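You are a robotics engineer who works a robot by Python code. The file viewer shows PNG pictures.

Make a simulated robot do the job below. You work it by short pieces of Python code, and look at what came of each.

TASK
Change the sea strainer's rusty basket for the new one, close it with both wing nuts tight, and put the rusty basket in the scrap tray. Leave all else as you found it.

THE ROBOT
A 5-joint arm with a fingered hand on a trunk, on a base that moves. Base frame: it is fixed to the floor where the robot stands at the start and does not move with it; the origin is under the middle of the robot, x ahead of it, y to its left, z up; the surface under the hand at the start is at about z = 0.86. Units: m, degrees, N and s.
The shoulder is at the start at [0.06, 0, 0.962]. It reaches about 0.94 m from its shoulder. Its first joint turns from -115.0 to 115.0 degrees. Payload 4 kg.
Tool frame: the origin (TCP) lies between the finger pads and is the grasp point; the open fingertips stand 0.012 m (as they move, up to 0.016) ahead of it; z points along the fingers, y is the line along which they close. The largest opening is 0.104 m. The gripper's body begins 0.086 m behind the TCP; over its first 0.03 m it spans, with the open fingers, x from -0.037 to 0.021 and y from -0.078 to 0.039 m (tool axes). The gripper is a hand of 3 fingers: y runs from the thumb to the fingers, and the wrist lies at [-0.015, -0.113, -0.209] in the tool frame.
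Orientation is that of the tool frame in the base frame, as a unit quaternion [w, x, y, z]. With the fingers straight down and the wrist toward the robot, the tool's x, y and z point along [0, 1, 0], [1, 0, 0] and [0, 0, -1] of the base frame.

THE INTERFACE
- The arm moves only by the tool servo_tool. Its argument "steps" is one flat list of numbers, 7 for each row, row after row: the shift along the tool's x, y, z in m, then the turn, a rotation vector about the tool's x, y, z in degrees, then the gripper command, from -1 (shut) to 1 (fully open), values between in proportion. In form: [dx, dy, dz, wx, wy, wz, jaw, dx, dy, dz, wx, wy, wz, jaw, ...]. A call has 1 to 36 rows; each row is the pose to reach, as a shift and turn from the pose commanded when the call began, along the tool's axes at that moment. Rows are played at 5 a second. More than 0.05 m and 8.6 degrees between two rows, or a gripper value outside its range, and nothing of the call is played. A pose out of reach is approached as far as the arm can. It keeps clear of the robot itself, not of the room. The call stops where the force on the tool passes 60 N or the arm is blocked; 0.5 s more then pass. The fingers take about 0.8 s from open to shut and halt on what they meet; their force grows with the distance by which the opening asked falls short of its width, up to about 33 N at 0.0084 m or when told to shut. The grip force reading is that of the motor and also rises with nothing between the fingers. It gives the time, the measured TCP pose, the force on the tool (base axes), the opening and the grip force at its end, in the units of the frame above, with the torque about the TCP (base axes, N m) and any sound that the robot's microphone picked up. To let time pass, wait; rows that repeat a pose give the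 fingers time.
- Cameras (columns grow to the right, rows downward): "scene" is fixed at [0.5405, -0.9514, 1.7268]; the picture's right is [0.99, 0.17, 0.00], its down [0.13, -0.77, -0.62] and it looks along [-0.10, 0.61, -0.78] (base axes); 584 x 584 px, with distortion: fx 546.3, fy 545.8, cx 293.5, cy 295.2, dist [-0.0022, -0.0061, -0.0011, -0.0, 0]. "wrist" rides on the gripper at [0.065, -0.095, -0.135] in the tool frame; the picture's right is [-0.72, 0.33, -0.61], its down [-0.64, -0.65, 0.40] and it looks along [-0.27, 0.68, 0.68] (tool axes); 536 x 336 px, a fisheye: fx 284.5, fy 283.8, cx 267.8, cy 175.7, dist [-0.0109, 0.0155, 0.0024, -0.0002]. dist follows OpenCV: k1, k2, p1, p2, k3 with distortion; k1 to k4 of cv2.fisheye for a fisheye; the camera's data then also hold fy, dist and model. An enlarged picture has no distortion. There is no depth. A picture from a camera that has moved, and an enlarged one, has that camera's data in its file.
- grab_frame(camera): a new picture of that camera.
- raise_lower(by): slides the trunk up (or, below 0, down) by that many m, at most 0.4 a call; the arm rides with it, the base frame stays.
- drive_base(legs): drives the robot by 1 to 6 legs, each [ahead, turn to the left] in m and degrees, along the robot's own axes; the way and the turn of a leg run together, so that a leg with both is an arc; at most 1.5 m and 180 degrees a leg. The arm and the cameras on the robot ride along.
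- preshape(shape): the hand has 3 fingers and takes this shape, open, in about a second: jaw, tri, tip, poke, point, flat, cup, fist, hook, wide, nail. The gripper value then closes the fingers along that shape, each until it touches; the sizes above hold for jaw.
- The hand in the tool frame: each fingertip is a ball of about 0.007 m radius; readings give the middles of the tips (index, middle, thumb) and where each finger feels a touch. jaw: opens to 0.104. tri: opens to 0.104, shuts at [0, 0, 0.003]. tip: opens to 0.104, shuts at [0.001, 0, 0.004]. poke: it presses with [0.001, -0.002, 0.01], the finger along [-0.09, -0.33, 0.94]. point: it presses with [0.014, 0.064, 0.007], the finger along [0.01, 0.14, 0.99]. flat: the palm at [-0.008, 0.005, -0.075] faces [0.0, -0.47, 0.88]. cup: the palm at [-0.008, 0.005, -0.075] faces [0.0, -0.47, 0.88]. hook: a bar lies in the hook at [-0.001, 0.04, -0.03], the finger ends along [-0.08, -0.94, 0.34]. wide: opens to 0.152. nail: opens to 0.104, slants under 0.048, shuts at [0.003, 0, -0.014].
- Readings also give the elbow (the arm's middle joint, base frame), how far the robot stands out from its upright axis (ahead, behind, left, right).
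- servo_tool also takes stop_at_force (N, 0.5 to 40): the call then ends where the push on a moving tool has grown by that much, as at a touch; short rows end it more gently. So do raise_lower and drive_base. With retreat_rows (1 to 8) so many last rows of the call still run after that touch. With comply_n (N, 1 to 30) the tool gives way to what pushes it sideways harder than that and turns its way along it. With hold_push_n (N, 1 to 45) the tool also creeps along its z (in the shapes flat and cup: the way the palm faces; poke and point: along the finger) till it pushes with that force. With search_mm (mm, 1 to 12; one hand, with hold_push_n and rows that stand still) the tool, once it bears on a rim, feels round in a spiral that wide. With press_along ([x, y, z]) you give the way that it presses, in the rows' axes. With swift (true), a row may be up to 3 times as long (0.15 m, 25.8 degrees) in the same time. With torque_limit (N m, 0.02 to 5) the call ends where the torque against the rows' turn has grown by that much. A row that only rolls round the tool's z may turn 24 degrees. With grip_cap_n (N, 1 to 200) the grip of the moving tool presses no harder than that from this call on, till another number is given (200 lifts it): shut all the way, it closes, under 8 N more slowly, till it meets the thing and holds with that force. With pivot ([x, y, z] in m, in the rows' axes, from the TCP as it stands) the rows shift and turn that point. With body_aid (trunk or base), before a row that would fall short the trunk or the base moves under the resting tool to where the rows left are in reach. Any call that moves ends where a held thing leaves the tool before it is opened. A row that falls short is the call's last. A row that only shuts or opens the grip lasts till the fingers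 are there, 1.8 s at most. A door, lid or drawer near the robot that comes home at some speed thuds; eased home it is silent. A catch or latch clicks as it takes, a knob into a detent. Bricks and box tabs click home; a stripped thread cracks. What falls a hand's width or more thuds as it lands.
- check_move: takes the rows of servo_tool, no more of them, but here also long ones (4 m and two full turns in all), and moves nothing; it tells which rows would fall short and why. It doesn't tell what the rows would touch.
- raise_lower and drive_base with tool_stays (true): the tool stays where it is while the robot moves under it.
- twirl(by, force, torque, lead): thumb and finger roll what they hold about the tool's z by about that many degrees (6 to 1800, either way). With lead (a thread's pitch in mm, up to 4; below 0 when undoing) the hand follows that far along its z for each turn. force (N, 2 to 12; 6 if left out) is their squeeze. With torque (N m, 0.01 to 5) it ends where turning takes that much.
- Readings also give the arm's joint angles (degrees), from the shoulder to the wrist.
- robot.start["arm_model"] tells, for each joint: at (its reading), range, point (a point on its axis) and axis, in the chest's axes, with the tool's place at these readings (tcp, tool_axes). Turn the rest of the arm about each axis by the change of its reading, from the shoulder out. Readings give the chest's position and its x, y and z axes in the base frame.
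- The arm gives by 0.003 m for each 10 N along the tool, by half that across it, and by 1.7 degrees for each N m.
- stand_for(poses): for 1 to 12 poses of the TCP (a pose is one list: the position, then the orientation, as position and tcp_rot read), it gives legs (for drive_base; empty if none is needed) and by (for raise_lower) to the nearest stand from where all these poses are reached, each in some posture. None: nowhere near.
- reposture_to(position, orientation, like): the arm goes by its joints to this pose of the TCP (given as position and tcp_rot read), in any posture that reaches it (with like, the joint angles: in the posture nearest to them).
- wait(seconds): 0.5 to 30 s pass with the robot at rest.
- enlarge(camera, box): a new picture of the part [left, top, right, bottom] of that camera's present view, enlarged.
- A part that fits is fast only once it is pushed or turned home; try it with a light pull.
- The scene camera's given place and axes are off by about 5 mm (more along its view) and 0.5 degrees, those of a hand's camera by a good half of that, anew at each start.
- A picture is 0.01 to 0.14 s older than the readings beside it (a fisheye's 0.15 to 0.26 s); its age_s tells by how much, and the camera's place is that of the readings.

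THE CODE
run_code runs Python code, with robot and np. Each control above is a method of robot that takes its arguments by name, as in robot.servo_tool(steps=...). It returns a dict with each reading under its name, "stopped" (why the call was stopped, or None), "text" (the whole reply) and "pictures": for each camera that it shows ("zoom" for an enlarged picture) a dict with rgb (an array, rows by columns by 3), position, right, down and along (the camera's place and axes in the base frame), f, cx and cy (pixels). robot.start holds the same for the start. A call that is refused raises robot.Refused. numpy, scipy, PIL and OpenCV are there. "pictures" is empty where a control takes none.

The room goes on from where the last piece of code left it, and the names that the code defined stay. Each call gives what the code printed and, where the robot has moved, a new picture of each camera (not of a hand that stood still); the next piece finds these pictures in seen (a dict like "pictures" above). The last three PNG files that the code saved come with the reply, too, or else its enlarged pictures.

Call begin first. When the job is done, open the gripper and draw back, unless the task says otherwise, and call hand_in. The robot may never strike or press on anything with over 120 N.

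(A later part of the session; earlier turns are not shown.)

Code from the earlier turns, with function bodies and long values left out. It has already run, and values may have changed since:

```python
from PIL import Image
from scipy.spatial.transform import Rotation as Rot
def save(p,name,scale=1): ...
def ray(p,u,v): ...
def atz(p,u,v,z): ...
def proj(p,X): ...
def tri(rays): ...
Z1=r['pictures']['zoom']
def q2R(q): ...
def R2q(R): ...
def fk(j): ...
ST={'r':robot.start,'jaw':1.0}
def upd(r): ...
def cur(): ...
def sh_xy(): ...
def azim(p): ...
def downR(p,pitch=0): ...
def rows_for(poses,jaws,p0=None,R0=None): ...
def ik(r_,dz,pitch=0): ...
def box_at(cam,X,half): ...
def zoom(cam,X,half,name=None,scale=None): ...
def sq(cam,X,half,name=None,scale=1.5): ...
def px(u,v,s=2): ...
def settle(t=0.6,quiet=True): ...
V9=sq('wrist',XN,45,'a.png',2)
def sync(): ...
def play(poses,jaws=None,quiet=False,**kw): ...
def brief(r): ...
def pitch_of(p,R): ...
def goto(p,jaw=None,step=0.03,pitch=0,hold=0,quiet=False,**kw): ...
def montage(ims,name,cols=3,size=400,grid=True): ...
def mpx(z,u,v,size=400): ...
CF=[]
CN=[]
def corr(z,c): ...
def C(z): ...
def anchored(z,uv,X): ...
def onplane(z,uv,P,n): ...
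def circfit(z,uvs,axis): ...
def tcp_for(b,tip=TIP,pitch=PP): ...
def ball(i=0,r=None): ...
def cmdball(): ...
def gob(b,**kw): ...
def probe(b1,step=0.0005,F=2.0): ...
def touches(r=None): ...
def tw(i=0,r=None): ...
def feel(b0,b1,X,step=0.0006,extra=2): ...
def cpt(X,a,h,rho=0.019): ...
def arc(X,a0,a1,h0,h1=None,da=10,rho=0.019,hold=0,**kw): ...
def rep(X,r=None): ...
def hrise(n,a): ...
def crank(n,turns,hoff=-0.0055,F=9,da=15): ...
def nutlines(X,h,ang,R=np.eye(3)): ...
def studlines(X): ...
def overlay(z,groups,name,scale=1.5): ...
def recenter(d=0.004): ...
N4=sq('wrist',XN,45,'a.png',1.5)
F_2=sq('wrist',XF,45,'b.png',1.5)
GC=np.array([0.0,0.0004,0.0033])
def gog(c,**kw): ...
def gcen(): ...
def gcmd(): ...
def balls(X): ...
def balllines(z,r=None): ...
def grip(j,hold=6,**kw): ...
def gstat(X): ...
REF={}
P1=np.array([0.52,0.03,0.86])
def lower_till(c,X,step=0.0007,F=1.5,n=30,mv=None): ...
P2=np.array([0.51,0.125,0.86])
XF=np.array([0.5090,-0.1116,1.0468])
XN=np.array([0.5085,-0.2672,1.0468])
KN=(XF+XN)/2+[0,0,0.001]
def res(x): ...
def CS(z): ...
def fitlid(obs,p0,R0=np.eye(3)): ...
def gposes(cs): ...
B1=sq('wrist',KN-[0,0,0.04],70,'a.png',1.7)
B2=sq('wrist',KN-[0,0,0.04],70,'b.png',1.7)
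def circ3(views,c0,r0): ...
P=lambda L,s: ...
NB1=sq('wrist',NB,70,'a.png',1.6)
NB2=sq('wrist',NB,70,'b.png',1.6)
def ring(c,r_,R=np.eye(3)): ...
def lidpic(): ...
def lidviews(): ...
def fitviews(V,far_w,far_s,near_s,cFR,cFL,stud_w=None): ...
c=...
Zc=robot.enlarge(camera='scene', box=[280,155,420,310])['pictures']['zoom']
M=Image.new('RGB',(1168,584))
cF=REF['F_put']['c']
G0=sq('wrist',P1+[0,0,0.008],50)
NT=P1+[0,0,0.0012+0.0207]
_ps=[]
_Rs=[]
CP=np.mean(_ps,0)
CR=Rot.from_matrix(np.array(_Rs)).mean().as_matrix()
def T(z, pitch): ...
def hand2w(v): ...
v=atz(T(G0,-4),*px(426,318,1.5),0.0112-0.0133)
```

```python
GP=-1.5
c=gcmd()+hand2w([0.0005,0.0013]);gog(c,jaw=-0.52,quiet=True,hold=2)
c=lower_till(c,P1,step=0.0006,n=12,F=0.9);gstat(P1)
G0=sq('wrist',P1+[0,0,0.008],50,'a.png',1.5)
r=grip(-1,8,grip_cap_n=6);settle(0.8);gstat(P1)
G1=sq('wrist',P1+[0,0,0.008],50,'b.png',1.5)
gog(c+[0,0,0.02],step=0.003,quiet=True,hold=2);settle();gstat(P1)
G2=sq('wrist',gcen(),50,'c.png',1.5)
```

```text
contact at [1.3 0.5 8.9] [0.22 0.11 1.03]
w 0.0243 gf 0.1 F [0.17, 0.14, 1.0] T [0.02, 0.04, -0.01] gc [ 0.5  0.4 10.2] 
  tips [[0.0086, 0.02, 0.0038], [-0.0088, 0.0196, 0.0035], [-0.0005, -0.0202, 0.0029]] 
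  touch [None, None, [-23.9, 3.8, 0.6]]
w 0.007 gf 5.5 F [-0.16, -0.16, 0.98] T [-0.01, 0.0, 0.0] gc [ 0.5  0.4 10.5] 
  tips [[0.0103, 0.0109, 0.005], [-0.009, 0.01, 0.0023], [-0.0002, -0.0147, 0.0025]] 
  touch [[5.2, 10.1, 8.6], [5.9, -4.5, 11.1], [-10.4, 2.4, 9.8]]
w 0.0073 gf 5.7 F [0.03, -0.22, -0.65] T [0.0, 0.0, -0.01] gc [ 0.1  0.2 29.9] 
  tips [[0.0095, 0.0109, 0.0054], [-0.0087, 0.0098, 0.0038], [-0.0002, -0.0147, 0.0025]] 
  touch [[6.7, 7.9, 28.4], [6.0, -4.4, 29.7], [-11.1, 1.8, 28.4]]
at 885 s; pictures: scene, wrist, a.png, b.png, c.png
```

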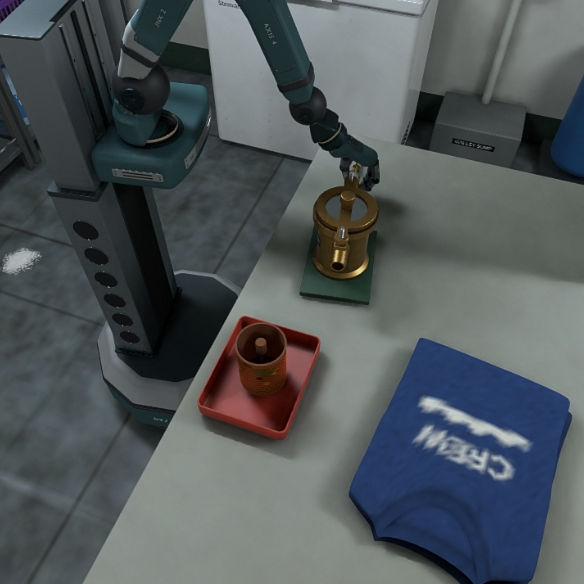

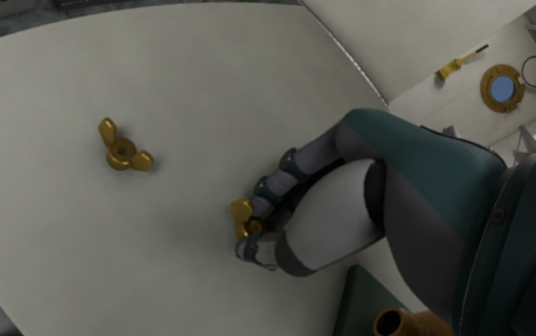

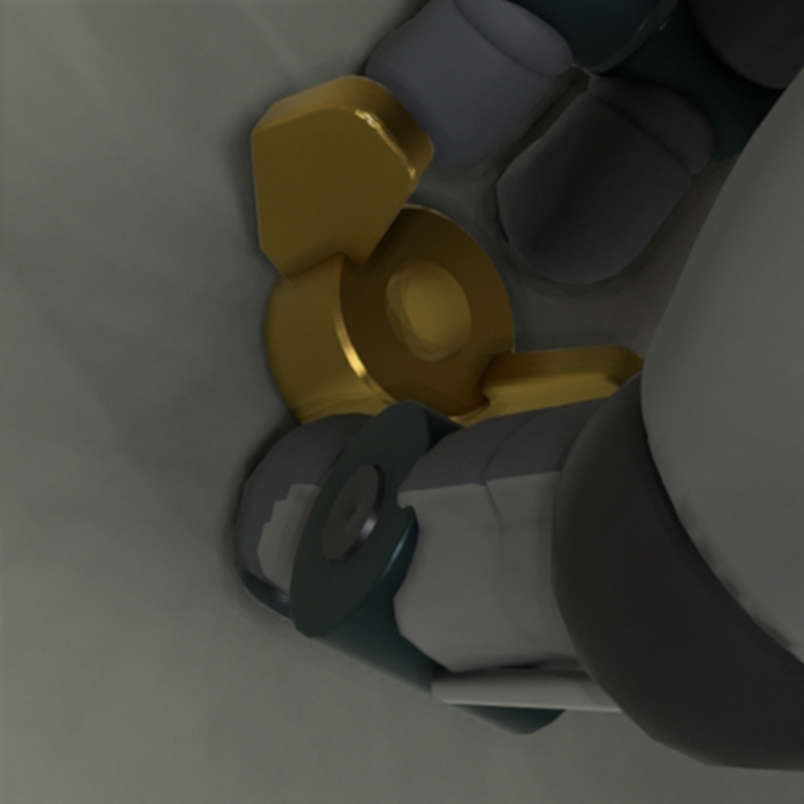

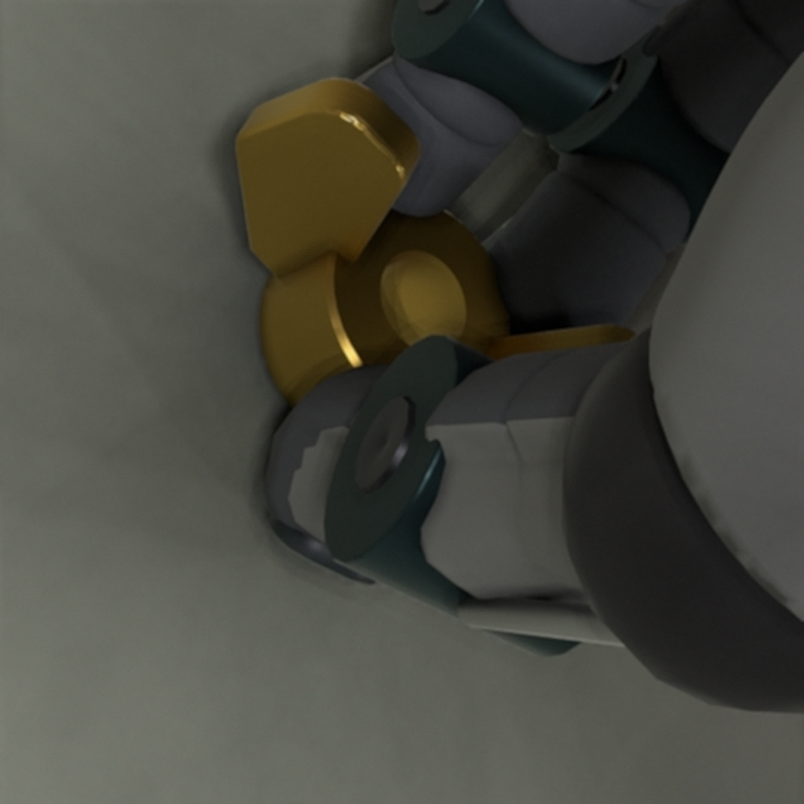

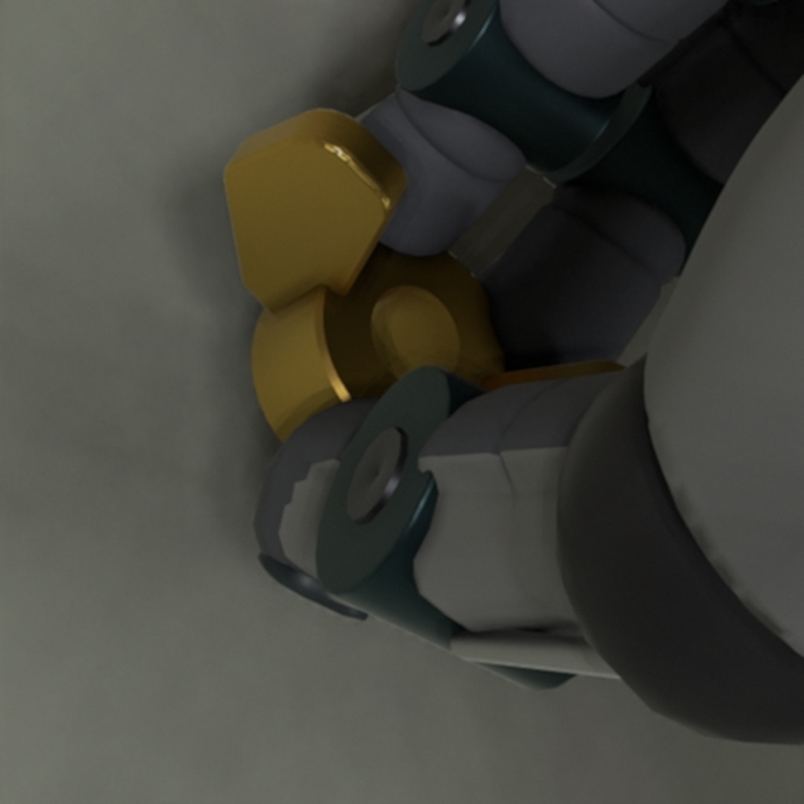

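```python
gog([P1[0],P1[1],1.09],step=0.015,quiet=True)
gog(XF+[0,0,0.043],step=0.015,quiet=True)
gog(XF+[0,0,0.016],step=0.005,quiet=True,stop_at_force=3);print(ST['last']['stopped']);print(recenter(0.002))
gog(XF+[0,0,0.0125],step=0.002,quiet=True,stop_at_force=3);settle();gstat(XF)
def nutviews(X,ref):
    w=sq('wrist',X+[0,0,0.008],50);s=sq('scene',X,20)
    montage([w,s,ref['img'],ref['s']],'a.png',cols=2,size=600);return w,s
NV=nutviews(XF,REF['F_clear'])
```

```text
None
(array([0.1, 0.1, 1. ]), array([0.5, 0.5, 0.8]))
w 0.0088 gf 6.4 F [-0.17, -0.1, -0.26] T [0.02, -0.01, 0.01] gc [-0.3 -0.1 12.8] 
  tips [[0.0095, 0.0109, 0.0054], [-0.0097, 0.0095, 0.0044], [0.0, -0.0142, 0.0031]] 
  touch [[8.2, 5.1, 11.8], [2.6, -6.1, 13.2], [-10.1, 4.7, 13.1]]
at 899 s; pictures: scene, wrist, a.png
```

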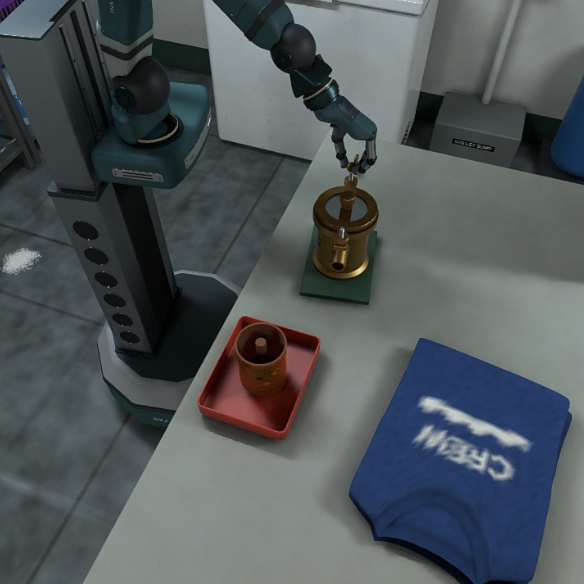

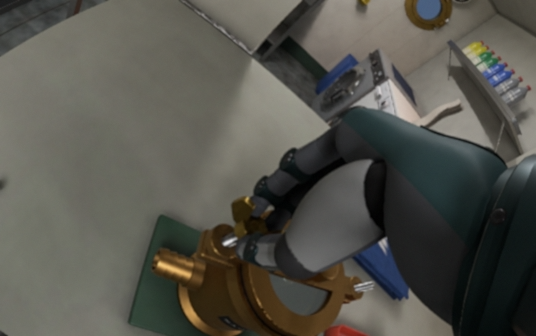

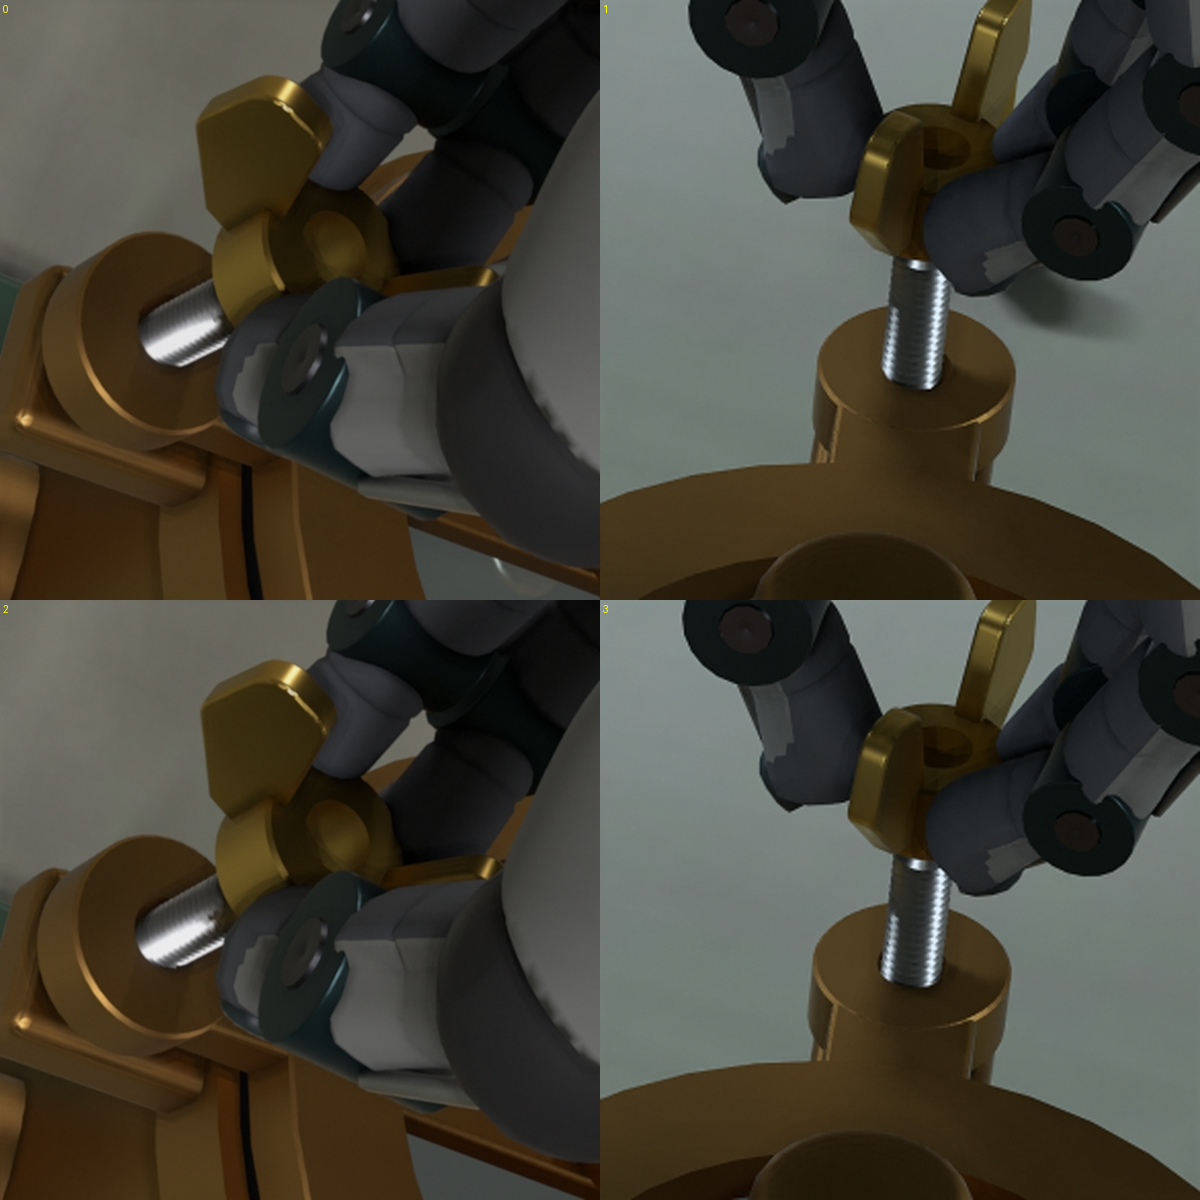

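```python
def holepos(w,s,uvw,uvs,X,size=600):
    Y,e=tri([ray(C(w),*mpx(w,*uvw,size=size)),ray(CS(s),*mpx(s,*uvs,size=size))]);print('hole rel stud',((Y-X)*1000).round(1),np.round(np.array(e)*1000,1));return Y
Y0=holepos(REF['F_clear']['img'],REF['F_clear']['s'],(338,836),(947,744),XF)
Y1=holepos(NV[0],NV[1],(333,246),(944,147),XF)
c=gcmd()
for k in range(14):
    c=c-[0,0,0.0015];r=gog(c,step=0.00075,hold=2,quiet=True);f=np.array(r['mean force']);print(((c-XF)*1000).round(1),f)
    if f[2]>1.2 or np.linalg.norm(f)>3: break
settle();gstat(XF)
NV=nutviews(XF,dict(img=REF['F_grip']['img'],s=REF['F_clear']['s']))
```

```text
hole rel stud [ 1.4 -0.4 14.5] [0.3 0.3]
hole rel stud [ 1.2 -0.4 14. ] [0. 0.]
[ 0.  0. 11.] [-0.25  0.03 -0.4 ]
[0.  0.  9.5] [-0.16  0.09  0.28]
[0. 0. 8.] [ 0.31 -0.06 -0.11]
[0.  0.  6.5] [ 0.27  0.43 -0.1 ]
[0. 0. 5.] [ 0.1  -0.1   0.18]
[0.  0.  3.5] [ 0.11  0.18 -0.28]
[0. 0. 2.] [ 0.2   0.08 -0.16]
[0.  0.  0.5] [ 0.27  0.23 -0.28]
[ 0.  0. -1.] [ 0.14 -0.27 -0.43]
[ 0.   0.  -2.5] [ 0.07  0.45 -0.37]
[ 0.  0. -4.] [-0.1  -0.24 -0.64]
[ 0.   0.  -5.5] [ 0.3  -0.05 -0.34]
[ 0.  0. -7.] [-0.34 -0.54 -0.56]
[ 0.   0.  -8.5] [-0.32 -0.66  1.19]
w 0.008 gf 5.8 F [0.13, -0.56, 1.63] T [-0.01, 0.03, 0.04] gc [ 0.1 -0.4 -7.1] 
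  tips [[0.0095, 0.0109, 0.0054], [-0.0093, 0.009, 0.0038], [-0.0006, -0.0154, 0.0028]] 
  touch [[7.2, 4.9, -8.6], [3.1, -6.5, -7.6], [-9.9, 3.6, -7.7]]
at 913 s; pictures: scene, wrist, a.png
```

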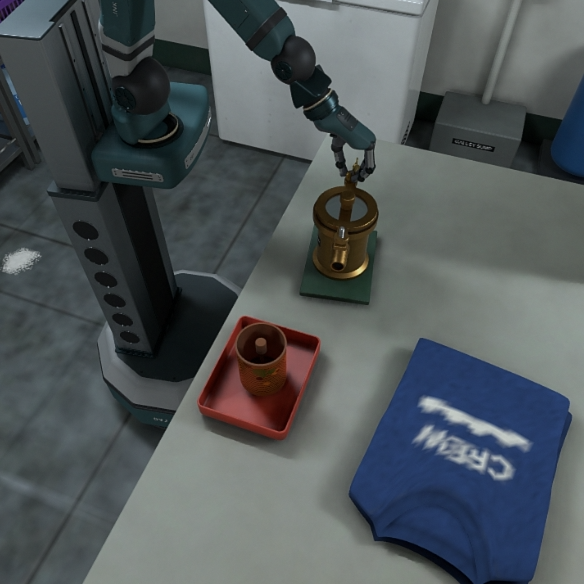

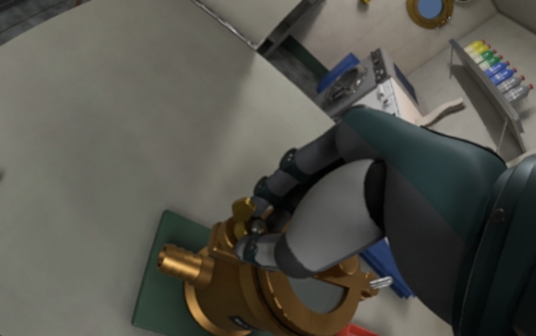

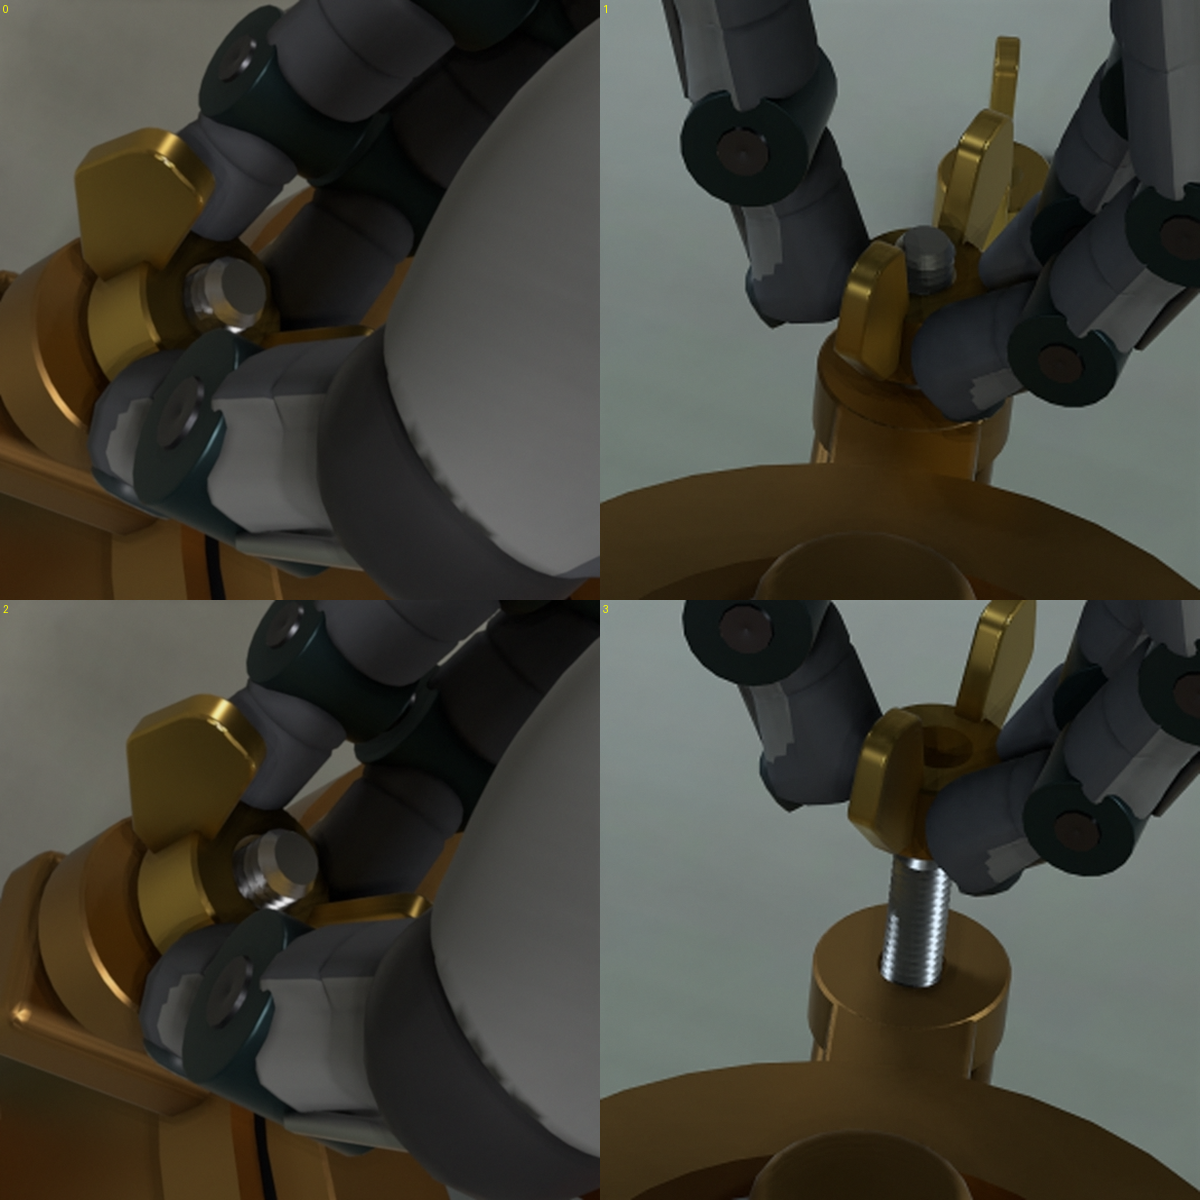

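```python
play([ST['cmd']]*7,[-0.75,-0.68,-0.6,-0.5,-0.45,-0.45,-0.45],quiet=True)
gog(XF+[0,0,0.05],step=0.008,quiet=True)
gog([P2[0],P2[1],1.09],quiet=True);gog(P2+[0,0,0.035],quiet=True);print(recenter())
gog(P2+[0,0,0.013],step=0.003,quiet=True,stop_at_force=3,hold=2);settle();gstat(P2)
G0=sq('wrist',P2+[0,0,0.008],50,'b.png',1.5)
```

```text
(array([-0.1, -0.4,  0.9]), array([0.4, 0.4, 0.6]))
w 0.0273 gf 0.0 F [0.08, -0.13, -0.16] T [-0.01, 0.01, -0.05] gc [-0.5  0.6 12.4] 
  tips [[0.0089, 0.0211, 0.004], [-0.0097, 0.0202, 0.0036], [0.0002, -0.0217, 0.0029]] 
  touch [None, None, None]
at 929 s; pictures: scene, wrist, b.png
```

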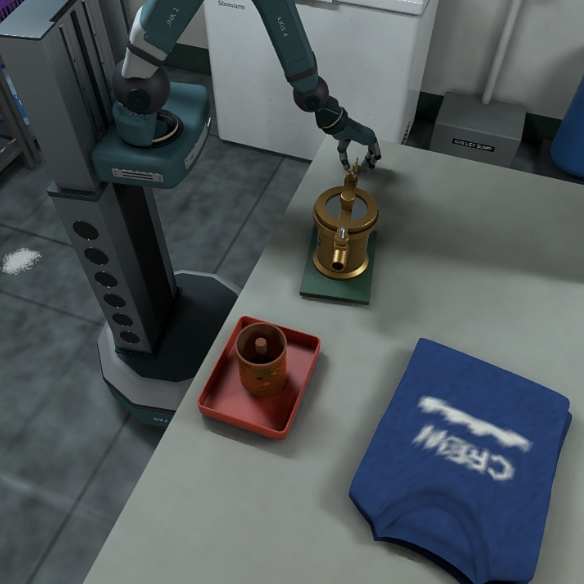

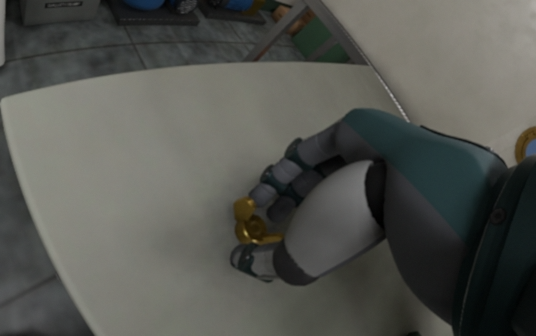

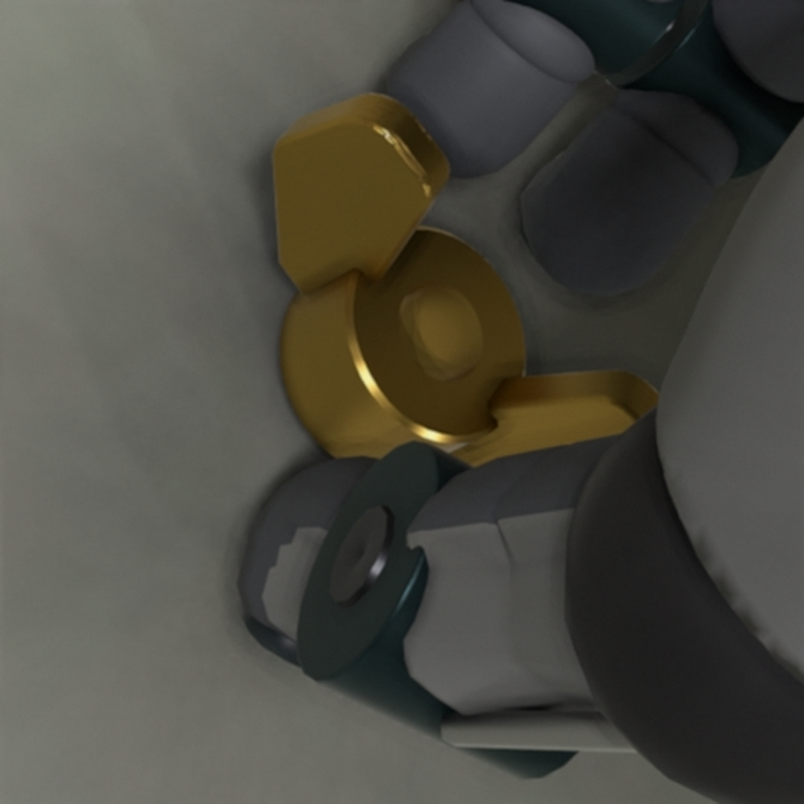

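```python
v=atz(T(G0,GP),*px(441,333,1.5),0.0112-0.0127);print('now',v*1000,'prev nut in grip',atz(T(G1,GP),*px(424,300,1.5),0.0017)*1000)
c=gcmd()+hand2w(v[:2]-[0.0004,0.0007]);gog(c,jaw=-0.52,quiet=True,hold=2)
c=lower_till(c,P2,step=0.0006,n=12,F=0.9);gstat(P2)
r=grip(-1,8,grip_cap_n=6);settle(0.8);gstat(P2)
gog(c+[0,0,0.02],step=0.003,quiet=True,hold=2);settle();gstat(P2)
G2=sq('wrist',gcen(),50,'c.png',1.5)
if ST['r']['gripper_force']>4 and all(t is not None for t in touches()):
    gog([P2[0],P2[1],1.10],step=0.015,quiet=True)
    gog(XN+[0,0,0.053],step=0.015,quiet=True)
    gog(XN+[0,0,0.016],step=0.005,quiet=True,stop_at_force=3);print(ST['last']['stopped']);print(recenter(0.002))
    gog(XN+[0,0,0.0125],step=0.002,quiet=True,stop_at_force=3);settle();gstat(XN)
    NV=nutviews(XN,REF['N_clear'])
```

```text
now [-0.76712612  3.02938199 -1.5       ] prev nut in grip [1.12557812 1.32847579 1.7       ]
contact at [ 2.5 -0.6  9.4] [ 0.41 -0.53  2.48]
w 0.0261 gf 0.1 F [0.56, -0.42, 2.44] T [0.01, 0.02, 0.0] gc [3.4 0.2 9.6] 
  tips [[0.0093, 0.0185, 0.0043], [-0.0095, 0.0205, 0.0041], [0.0001, -0.0197, 0.0032]] 
  touch [None, None, [-20.2, -1.6, 0.6]]
w 0.01 gf 5.9 F [-0.61, -0.27, 2.12] T [-0.04, 0.02, 0.0] gc [3.1 0.1 9.8] 
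  tips [[0.0089, 0.0105, 0.0046], [-0.0084, 0.0094, 0.0046], [-0.0001, -0.0159, 0.0035]] 
  touch [[6.2, 8.8, 8.8], [7.0, -3.9, 9.1], [-9.2, -1.3, 8.3]]
w 0.0087 gf 4.4 F [-0.02, -0.42, -0.55] T [-0.02, 0.01, 0.0] gc [ 3.  -0.7 27.9] 
  tips [[0.0089, 0.0105, 0.0046], [-0.0086, 0.0088, 0.0042], [-0.0001, -0.0159, 0.0035]] 
  touch [[7.1, 7.0, 27.6], [7.8, -5.6, 27.9], [-7.8, -1.7, 27.0]]
None
(array([ 0.3,  0.2, -0.8]), array([0.6, 0.3, 0.6]))
w 0.0109 gf 4.2 F [-0.02, 0.02, -0.41] T [0.02, -0.01, 0.01] gc [ 0.6 -1.7 12.1] 
  tips [[0.0089, 0.0105, 0.0046], [-0.0086, 0.0088, 0.0042], [-0.0009, -0.0153, 0.003]] 
  touch [[8.4, 1.6, 11.3], [-0.4, -8.6, 12.1], [-7.7, 4.7, 11.6]]
at 962 s; pictures: scene, wrist, c.png, a.png
```

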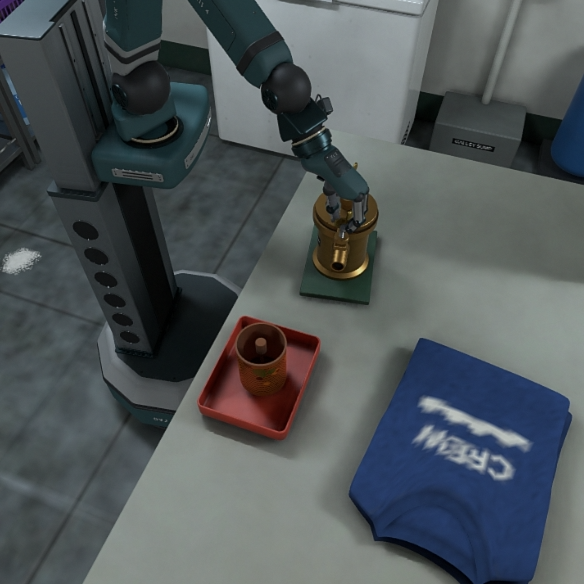

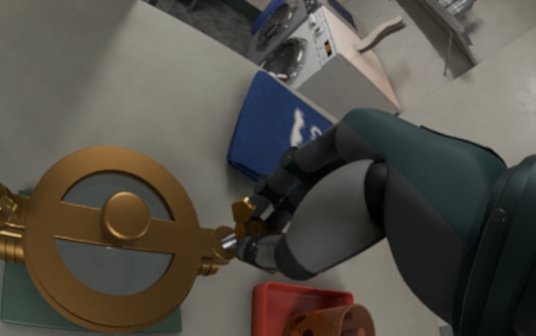

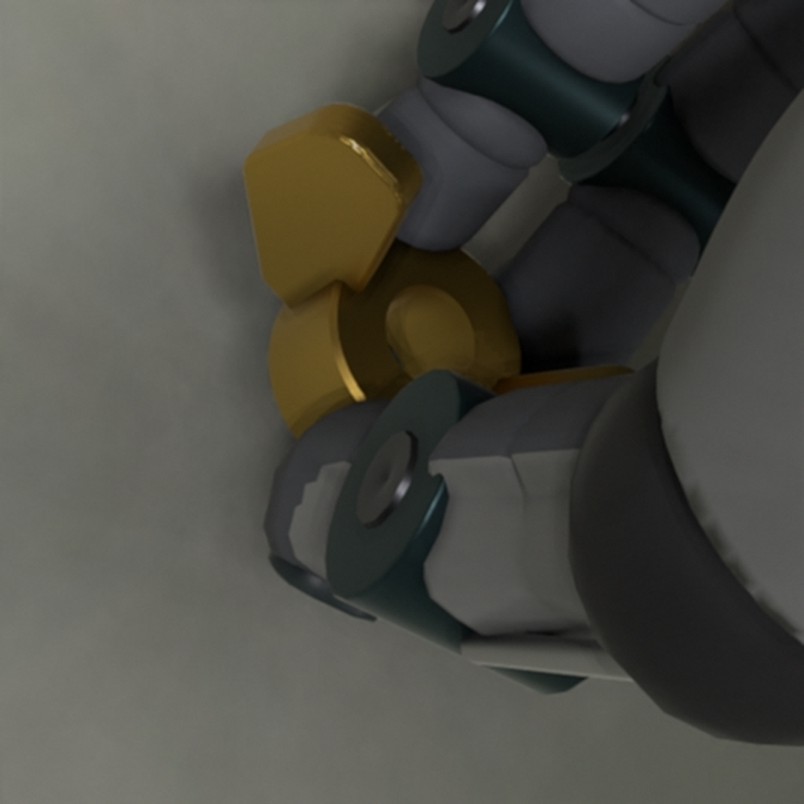

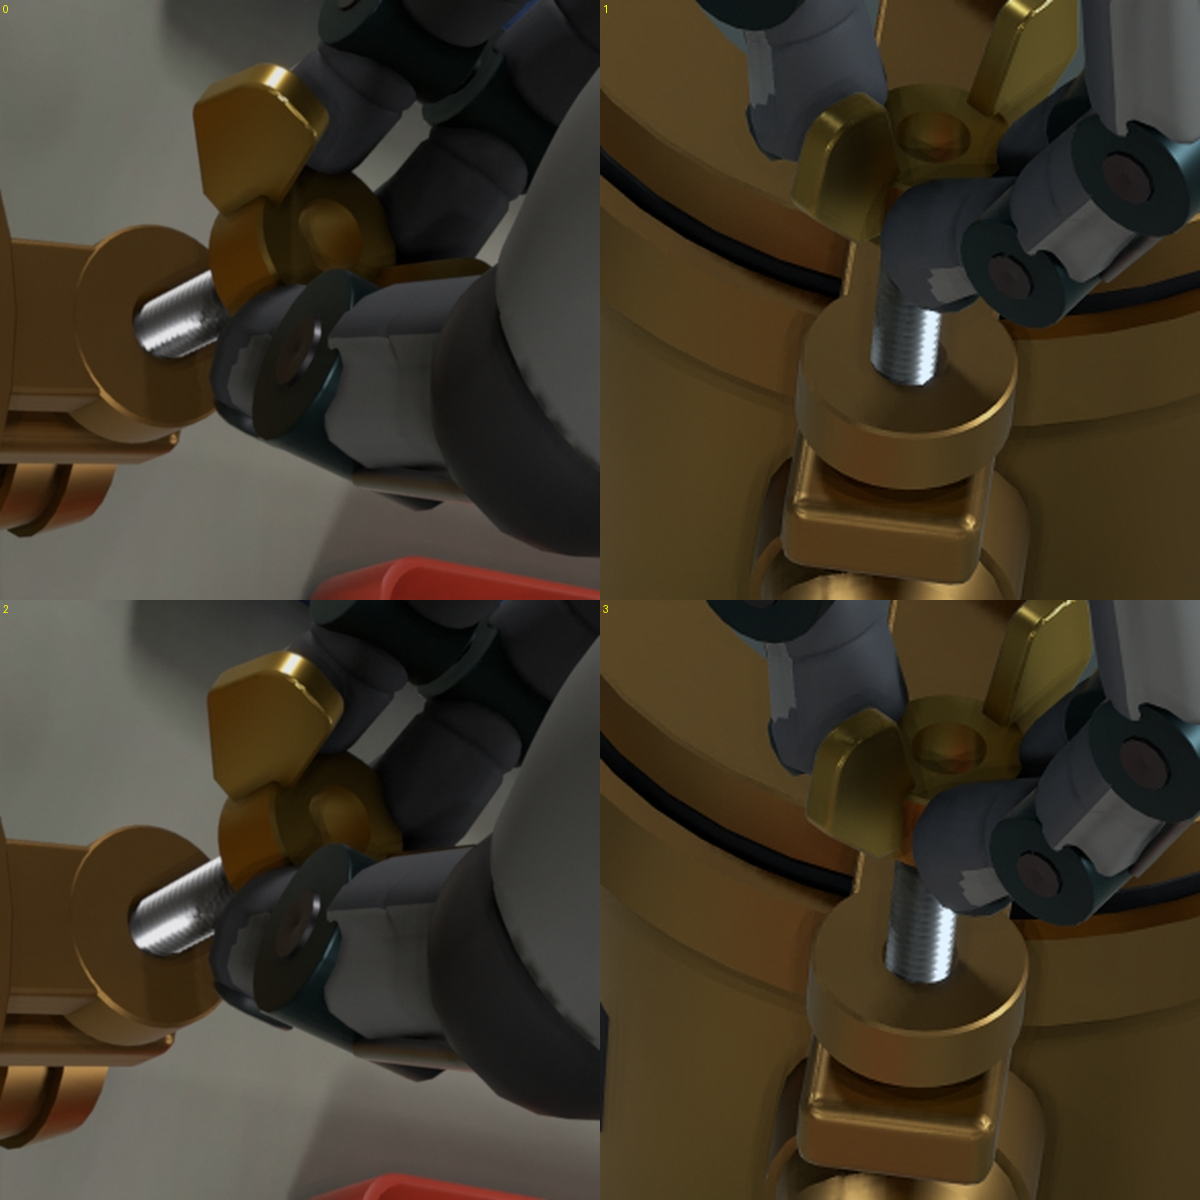

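```python
Y0=holepos(REF['N_clear']['img'],REF['N_clear']['s'],(340,817),(950,748),XN)
Y1=holepos(NV[0],NV[1],(329,232),(934,137),XN)
d=(XN+[0.0003,0,0])-Y1;d[2]=0;d=np.clip(d,-0.0012,0.0012);print(d*1000)
c=gcmd()+d
for k in range(15):
    c=c-[0,0,0.0015];r=gog(c,step=0.00075,hold=2,quiet=True);f=np.array(r['mean force']);print(((c-XN)*1000).round(1),f)
    if f[2]>1.0 or np.linalg.norm(f)>3: break
settle();gstat(XN)
NV=nutviews(XN,dict(img=REF['N_grip']['img'],s=REF['N_clear']['s']))
```

```text
hole rel stud [ 2.  -1.1 14.5] [0.7 0.7]
hole rel stud [ 1.5  0.1 14.8] [0.4 0.4]
[-1.15559115 -0.14857665  0.        ]
[-1.2 -0.1 11. ] [ 0.05 -0.2  -0.26]
[-1.2 -0.1  9.5] [-0.41 -0.09 -0.3 ]
[-1.2 -0.1  8. ] [-0.07 -0.08 -0.21]
[-1.2 -0.1  6.5] [ 0.01  0.16 -0.06]
[-1.2 -0.1  5. ] [-0.41  0.07 -0.24]
[-1.2 -0.1  3.5] [-0.49 -0.09 -0.29]
[-1.2 -0.1  2. ] [ 0.3   0.14 -0.56]
[-1.2 -0.1  0.5] [-0.24 -0.08 -0.09]
[-1.2 -0.1 -1. ] [-0.07  0.27 -0.16]
[-1.2 -0.1 -2.5] [ 0.18  0.52 -0.12]
[-1.2 -0.1 -4. ] [ 0.23 -0.08 -0.32]
[-1.2 -0.1 -5.5] [-0.02 -0.01 -0.58]
[-1.2 -0.1 -7. ] [ 0.24 -0.92 -1.15]
[-1.2 -0.1 -8.5] [-0.28 -1.08  1.46]
w 0.0095 gf 5.7 F [0.04, -1.69, 1.85] T [-0.02, -0.02, 0.01] gc [-0.3 -0.8 -8.1] 
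  tips [[0.0089, 0.0105, 0.0046], [-0.0086, 0.0088, 0.0042], [-0.0002, -0.0155, 0.0027]] 
  touch [[9.0, 2.7, -8.8], [-0.7, -8.4, -7.2], [-8.7, 5.9, -7.9]]
at 976 s; pictures: scene, wrist, a.png
```

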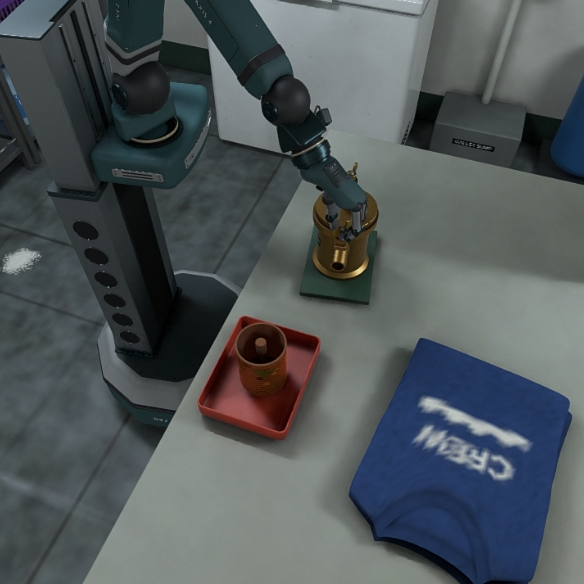

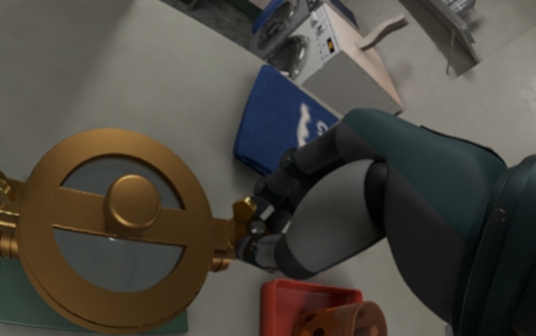

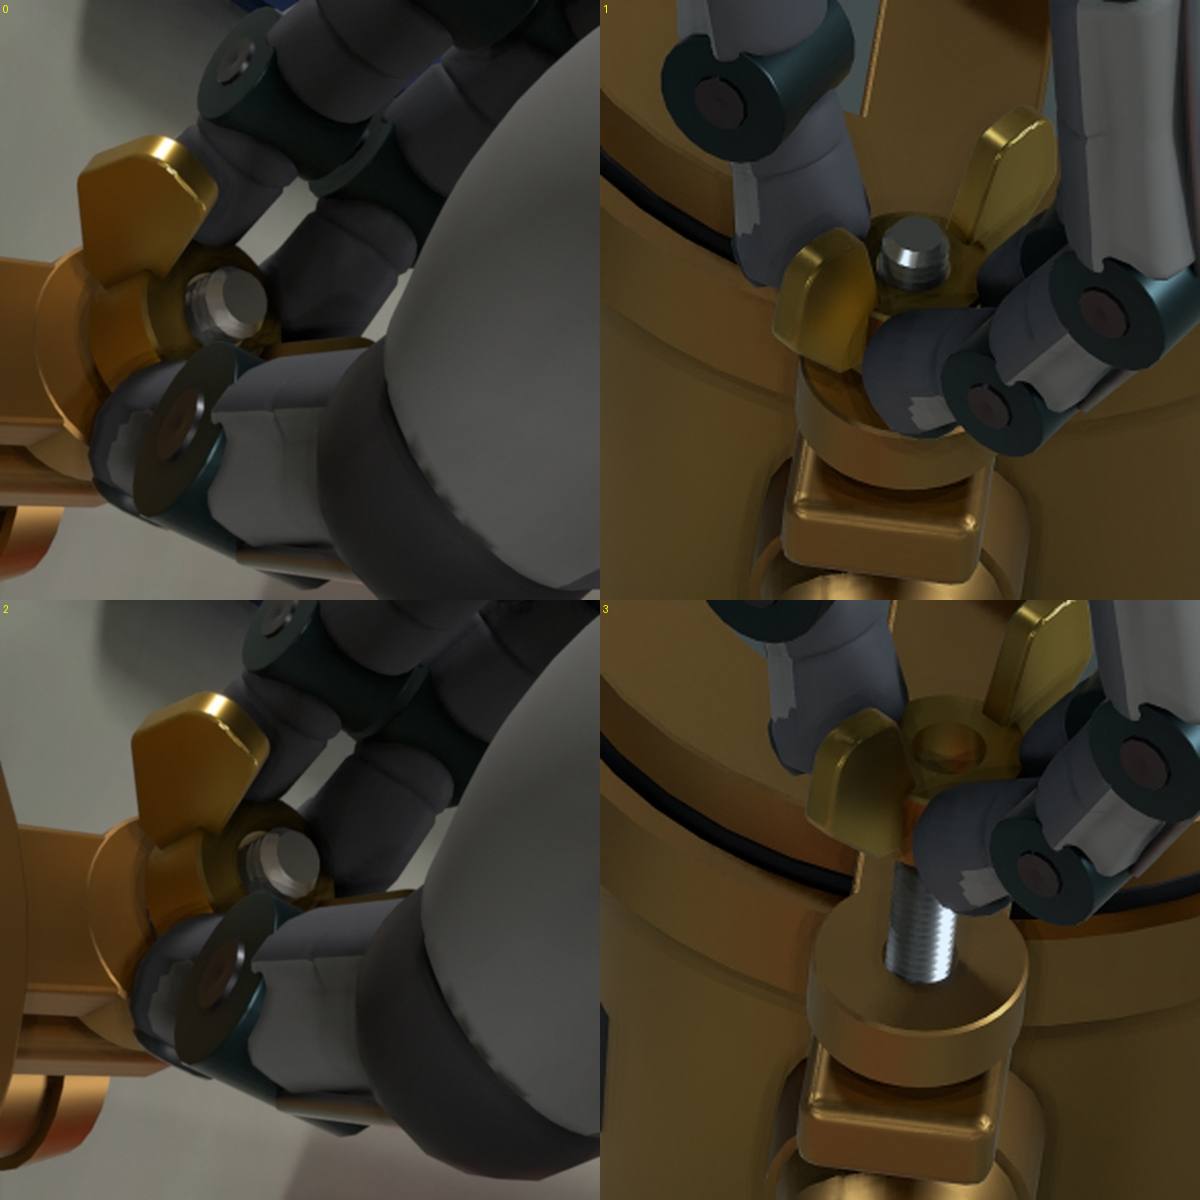

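```python
play([ST['cmd']]*7,[-0.75,-0.68,-0.6,-0.5,-0.45,-0.45,-0.45],quiet=True)
gog(XN+[0,0,0.03],step=0.008,quiet=True);gog(XN+[0.01,-0.02,0.09],quiet=True)
upd(robot.preshape(shape='poke'));play([ST['cmd']]*4,-1,quiet=True,grip_cap_n=200)
gob(cpt(XN,320,0.06),quiet=True);gob(cpt(XN,320,0.03),quiet=True);print(recenter(),ST['r']['fingertips'])
TIP=np.array([0.002,0.0,0.003])
gob(cpt(XN,320,-0.002,0.018),step=0.005,quiet=True,stop_at_force=4);rep(XN)
a=320
for k in range(13):
    h=-0.002-max(0,(265-a+45))/360*0.0015
    r=arc(XN,a,a-45,h,da=7.5,hold=2,rho=0.018,stop_at_force=14);a-=45;print(a,round((265-a)/360,2),end=' ');rep(XN,r)
    if r['stopped']: break
aN=a
sq('wrist',XN,50,'b.png',1.5);sq('scene',XN,20,'c.png',1.3)
```

```text
(array([ 0.6, -0.1,  0.5]), array([0.7, 0.8, 0.3])) [[0.0022, 0.0012, 0.0031], [-0.0086, -0.0041, -0.0468], [0.0061, -0.0034, -0.0408]]
ang -43 rho 21.2 h -2.2 F [0.6 0.2 0.1] tq None touch None [0.0022, 0.0012, 0.0031] [None, None] None
275 -0.03 ang -83 rho 20.1 h -1.7 F [-0.49 -0.36 -0.56] tq None touch None [0.0022, 0.0012, 0.0031] [None, None] None
230 0.1 ang -117 rho 18.0 h -2.8 F [ 1.78 -1.75  0.15] tq 0.043 touch [-12.7 -11.4   3.6] [0.0024, 0.002, 0.0043] [None, None] None
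185 0.22 ang -171 rho 15.8 h -1.3 F [ 0.4  -3.03 -0.13] tq 0.043 touch [-14.5   2.7   7.4] [0.0028, 0.0003, 0.0029] [None, None] None
140 0.35 ang 145 rho 19.2 h -2.1 F [-1.86 -2.7  -0.16] tq 0.042 touch [-8.1 10.9  4.6] [0.0025, -0.0018, 0.0029] [None, None] None
95 0.47 ang 96 rho 17.9 h -2.6 F [-2.38  0.72  0.49] tq 0.038 touch [ 3.8 15.  -3.7] [0.002, 0.0011, 0.0032] [None, None] None
50 0.6 ang 39 rho 18.7 h -1.9 F [-1.54  2.78 -0.21] tq 0.051 touch [16.2  3.9 -0.1] [0.0026, 0.0022, 0.0029] [None, None] None
5 0.72 ang -4 rho 20.4 h -3.0 F [-0.32  2.03  0.36] tq 0.037 touch [19.3 -6.  -2.3] [0.0016, 0.0032, 0.0038] [None, None] None
-40 0.85 ang -44 rho 23.2 h -1.1 F [ 3.44 -1.8   0.75] tq 0.015 touch [ 14.6 -12.    0.2] [0.0016, 0.0032, 0.0038] [None, None] None
-85 0.97 ang -81 rho 20.0 h -3.8 F [ 2.09 -1.75  0.2 ] tq 0.044 touch [ -3.  -18.5   4.4] [0.0028, 0.0006, 0.004] [None, None] None
-130 1.1 ang -113 rho 19.4 h -3.4 F [ 2.37 -0.96  0.63] tq 0.043 touch [-10.6 -13.7   5.3] [0.0025, 0.0039, 0.003] [None, None] None
-175 1.22 ang -163 rho 14.9 h -4.2 F [ 0.44 -2.85  0.28] tq 0.042 touch [-14.9   1.4   5.8] [0.0022, 0.0023, 0.0047] [None, None] None
-220 1.35 ang 143 rho 18.3 h -4.1 F [-1.5  -2.2  -0.21] tq 0.043 touch [-8.9 15.4  4.9] [0.0022, -0.0015, 0.0031] [None, None] None
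-265 1.47 ang 95 rho 17.0 h -4.6 F [-2.46  0.79  0.31] tq 0.041 touch [ 4.9 15.2 -4.2] [0.0021, 0.0005, 0.0036] [None, None] None
at 1017 s; pictures: scene, wrist, b.png, c.png
```

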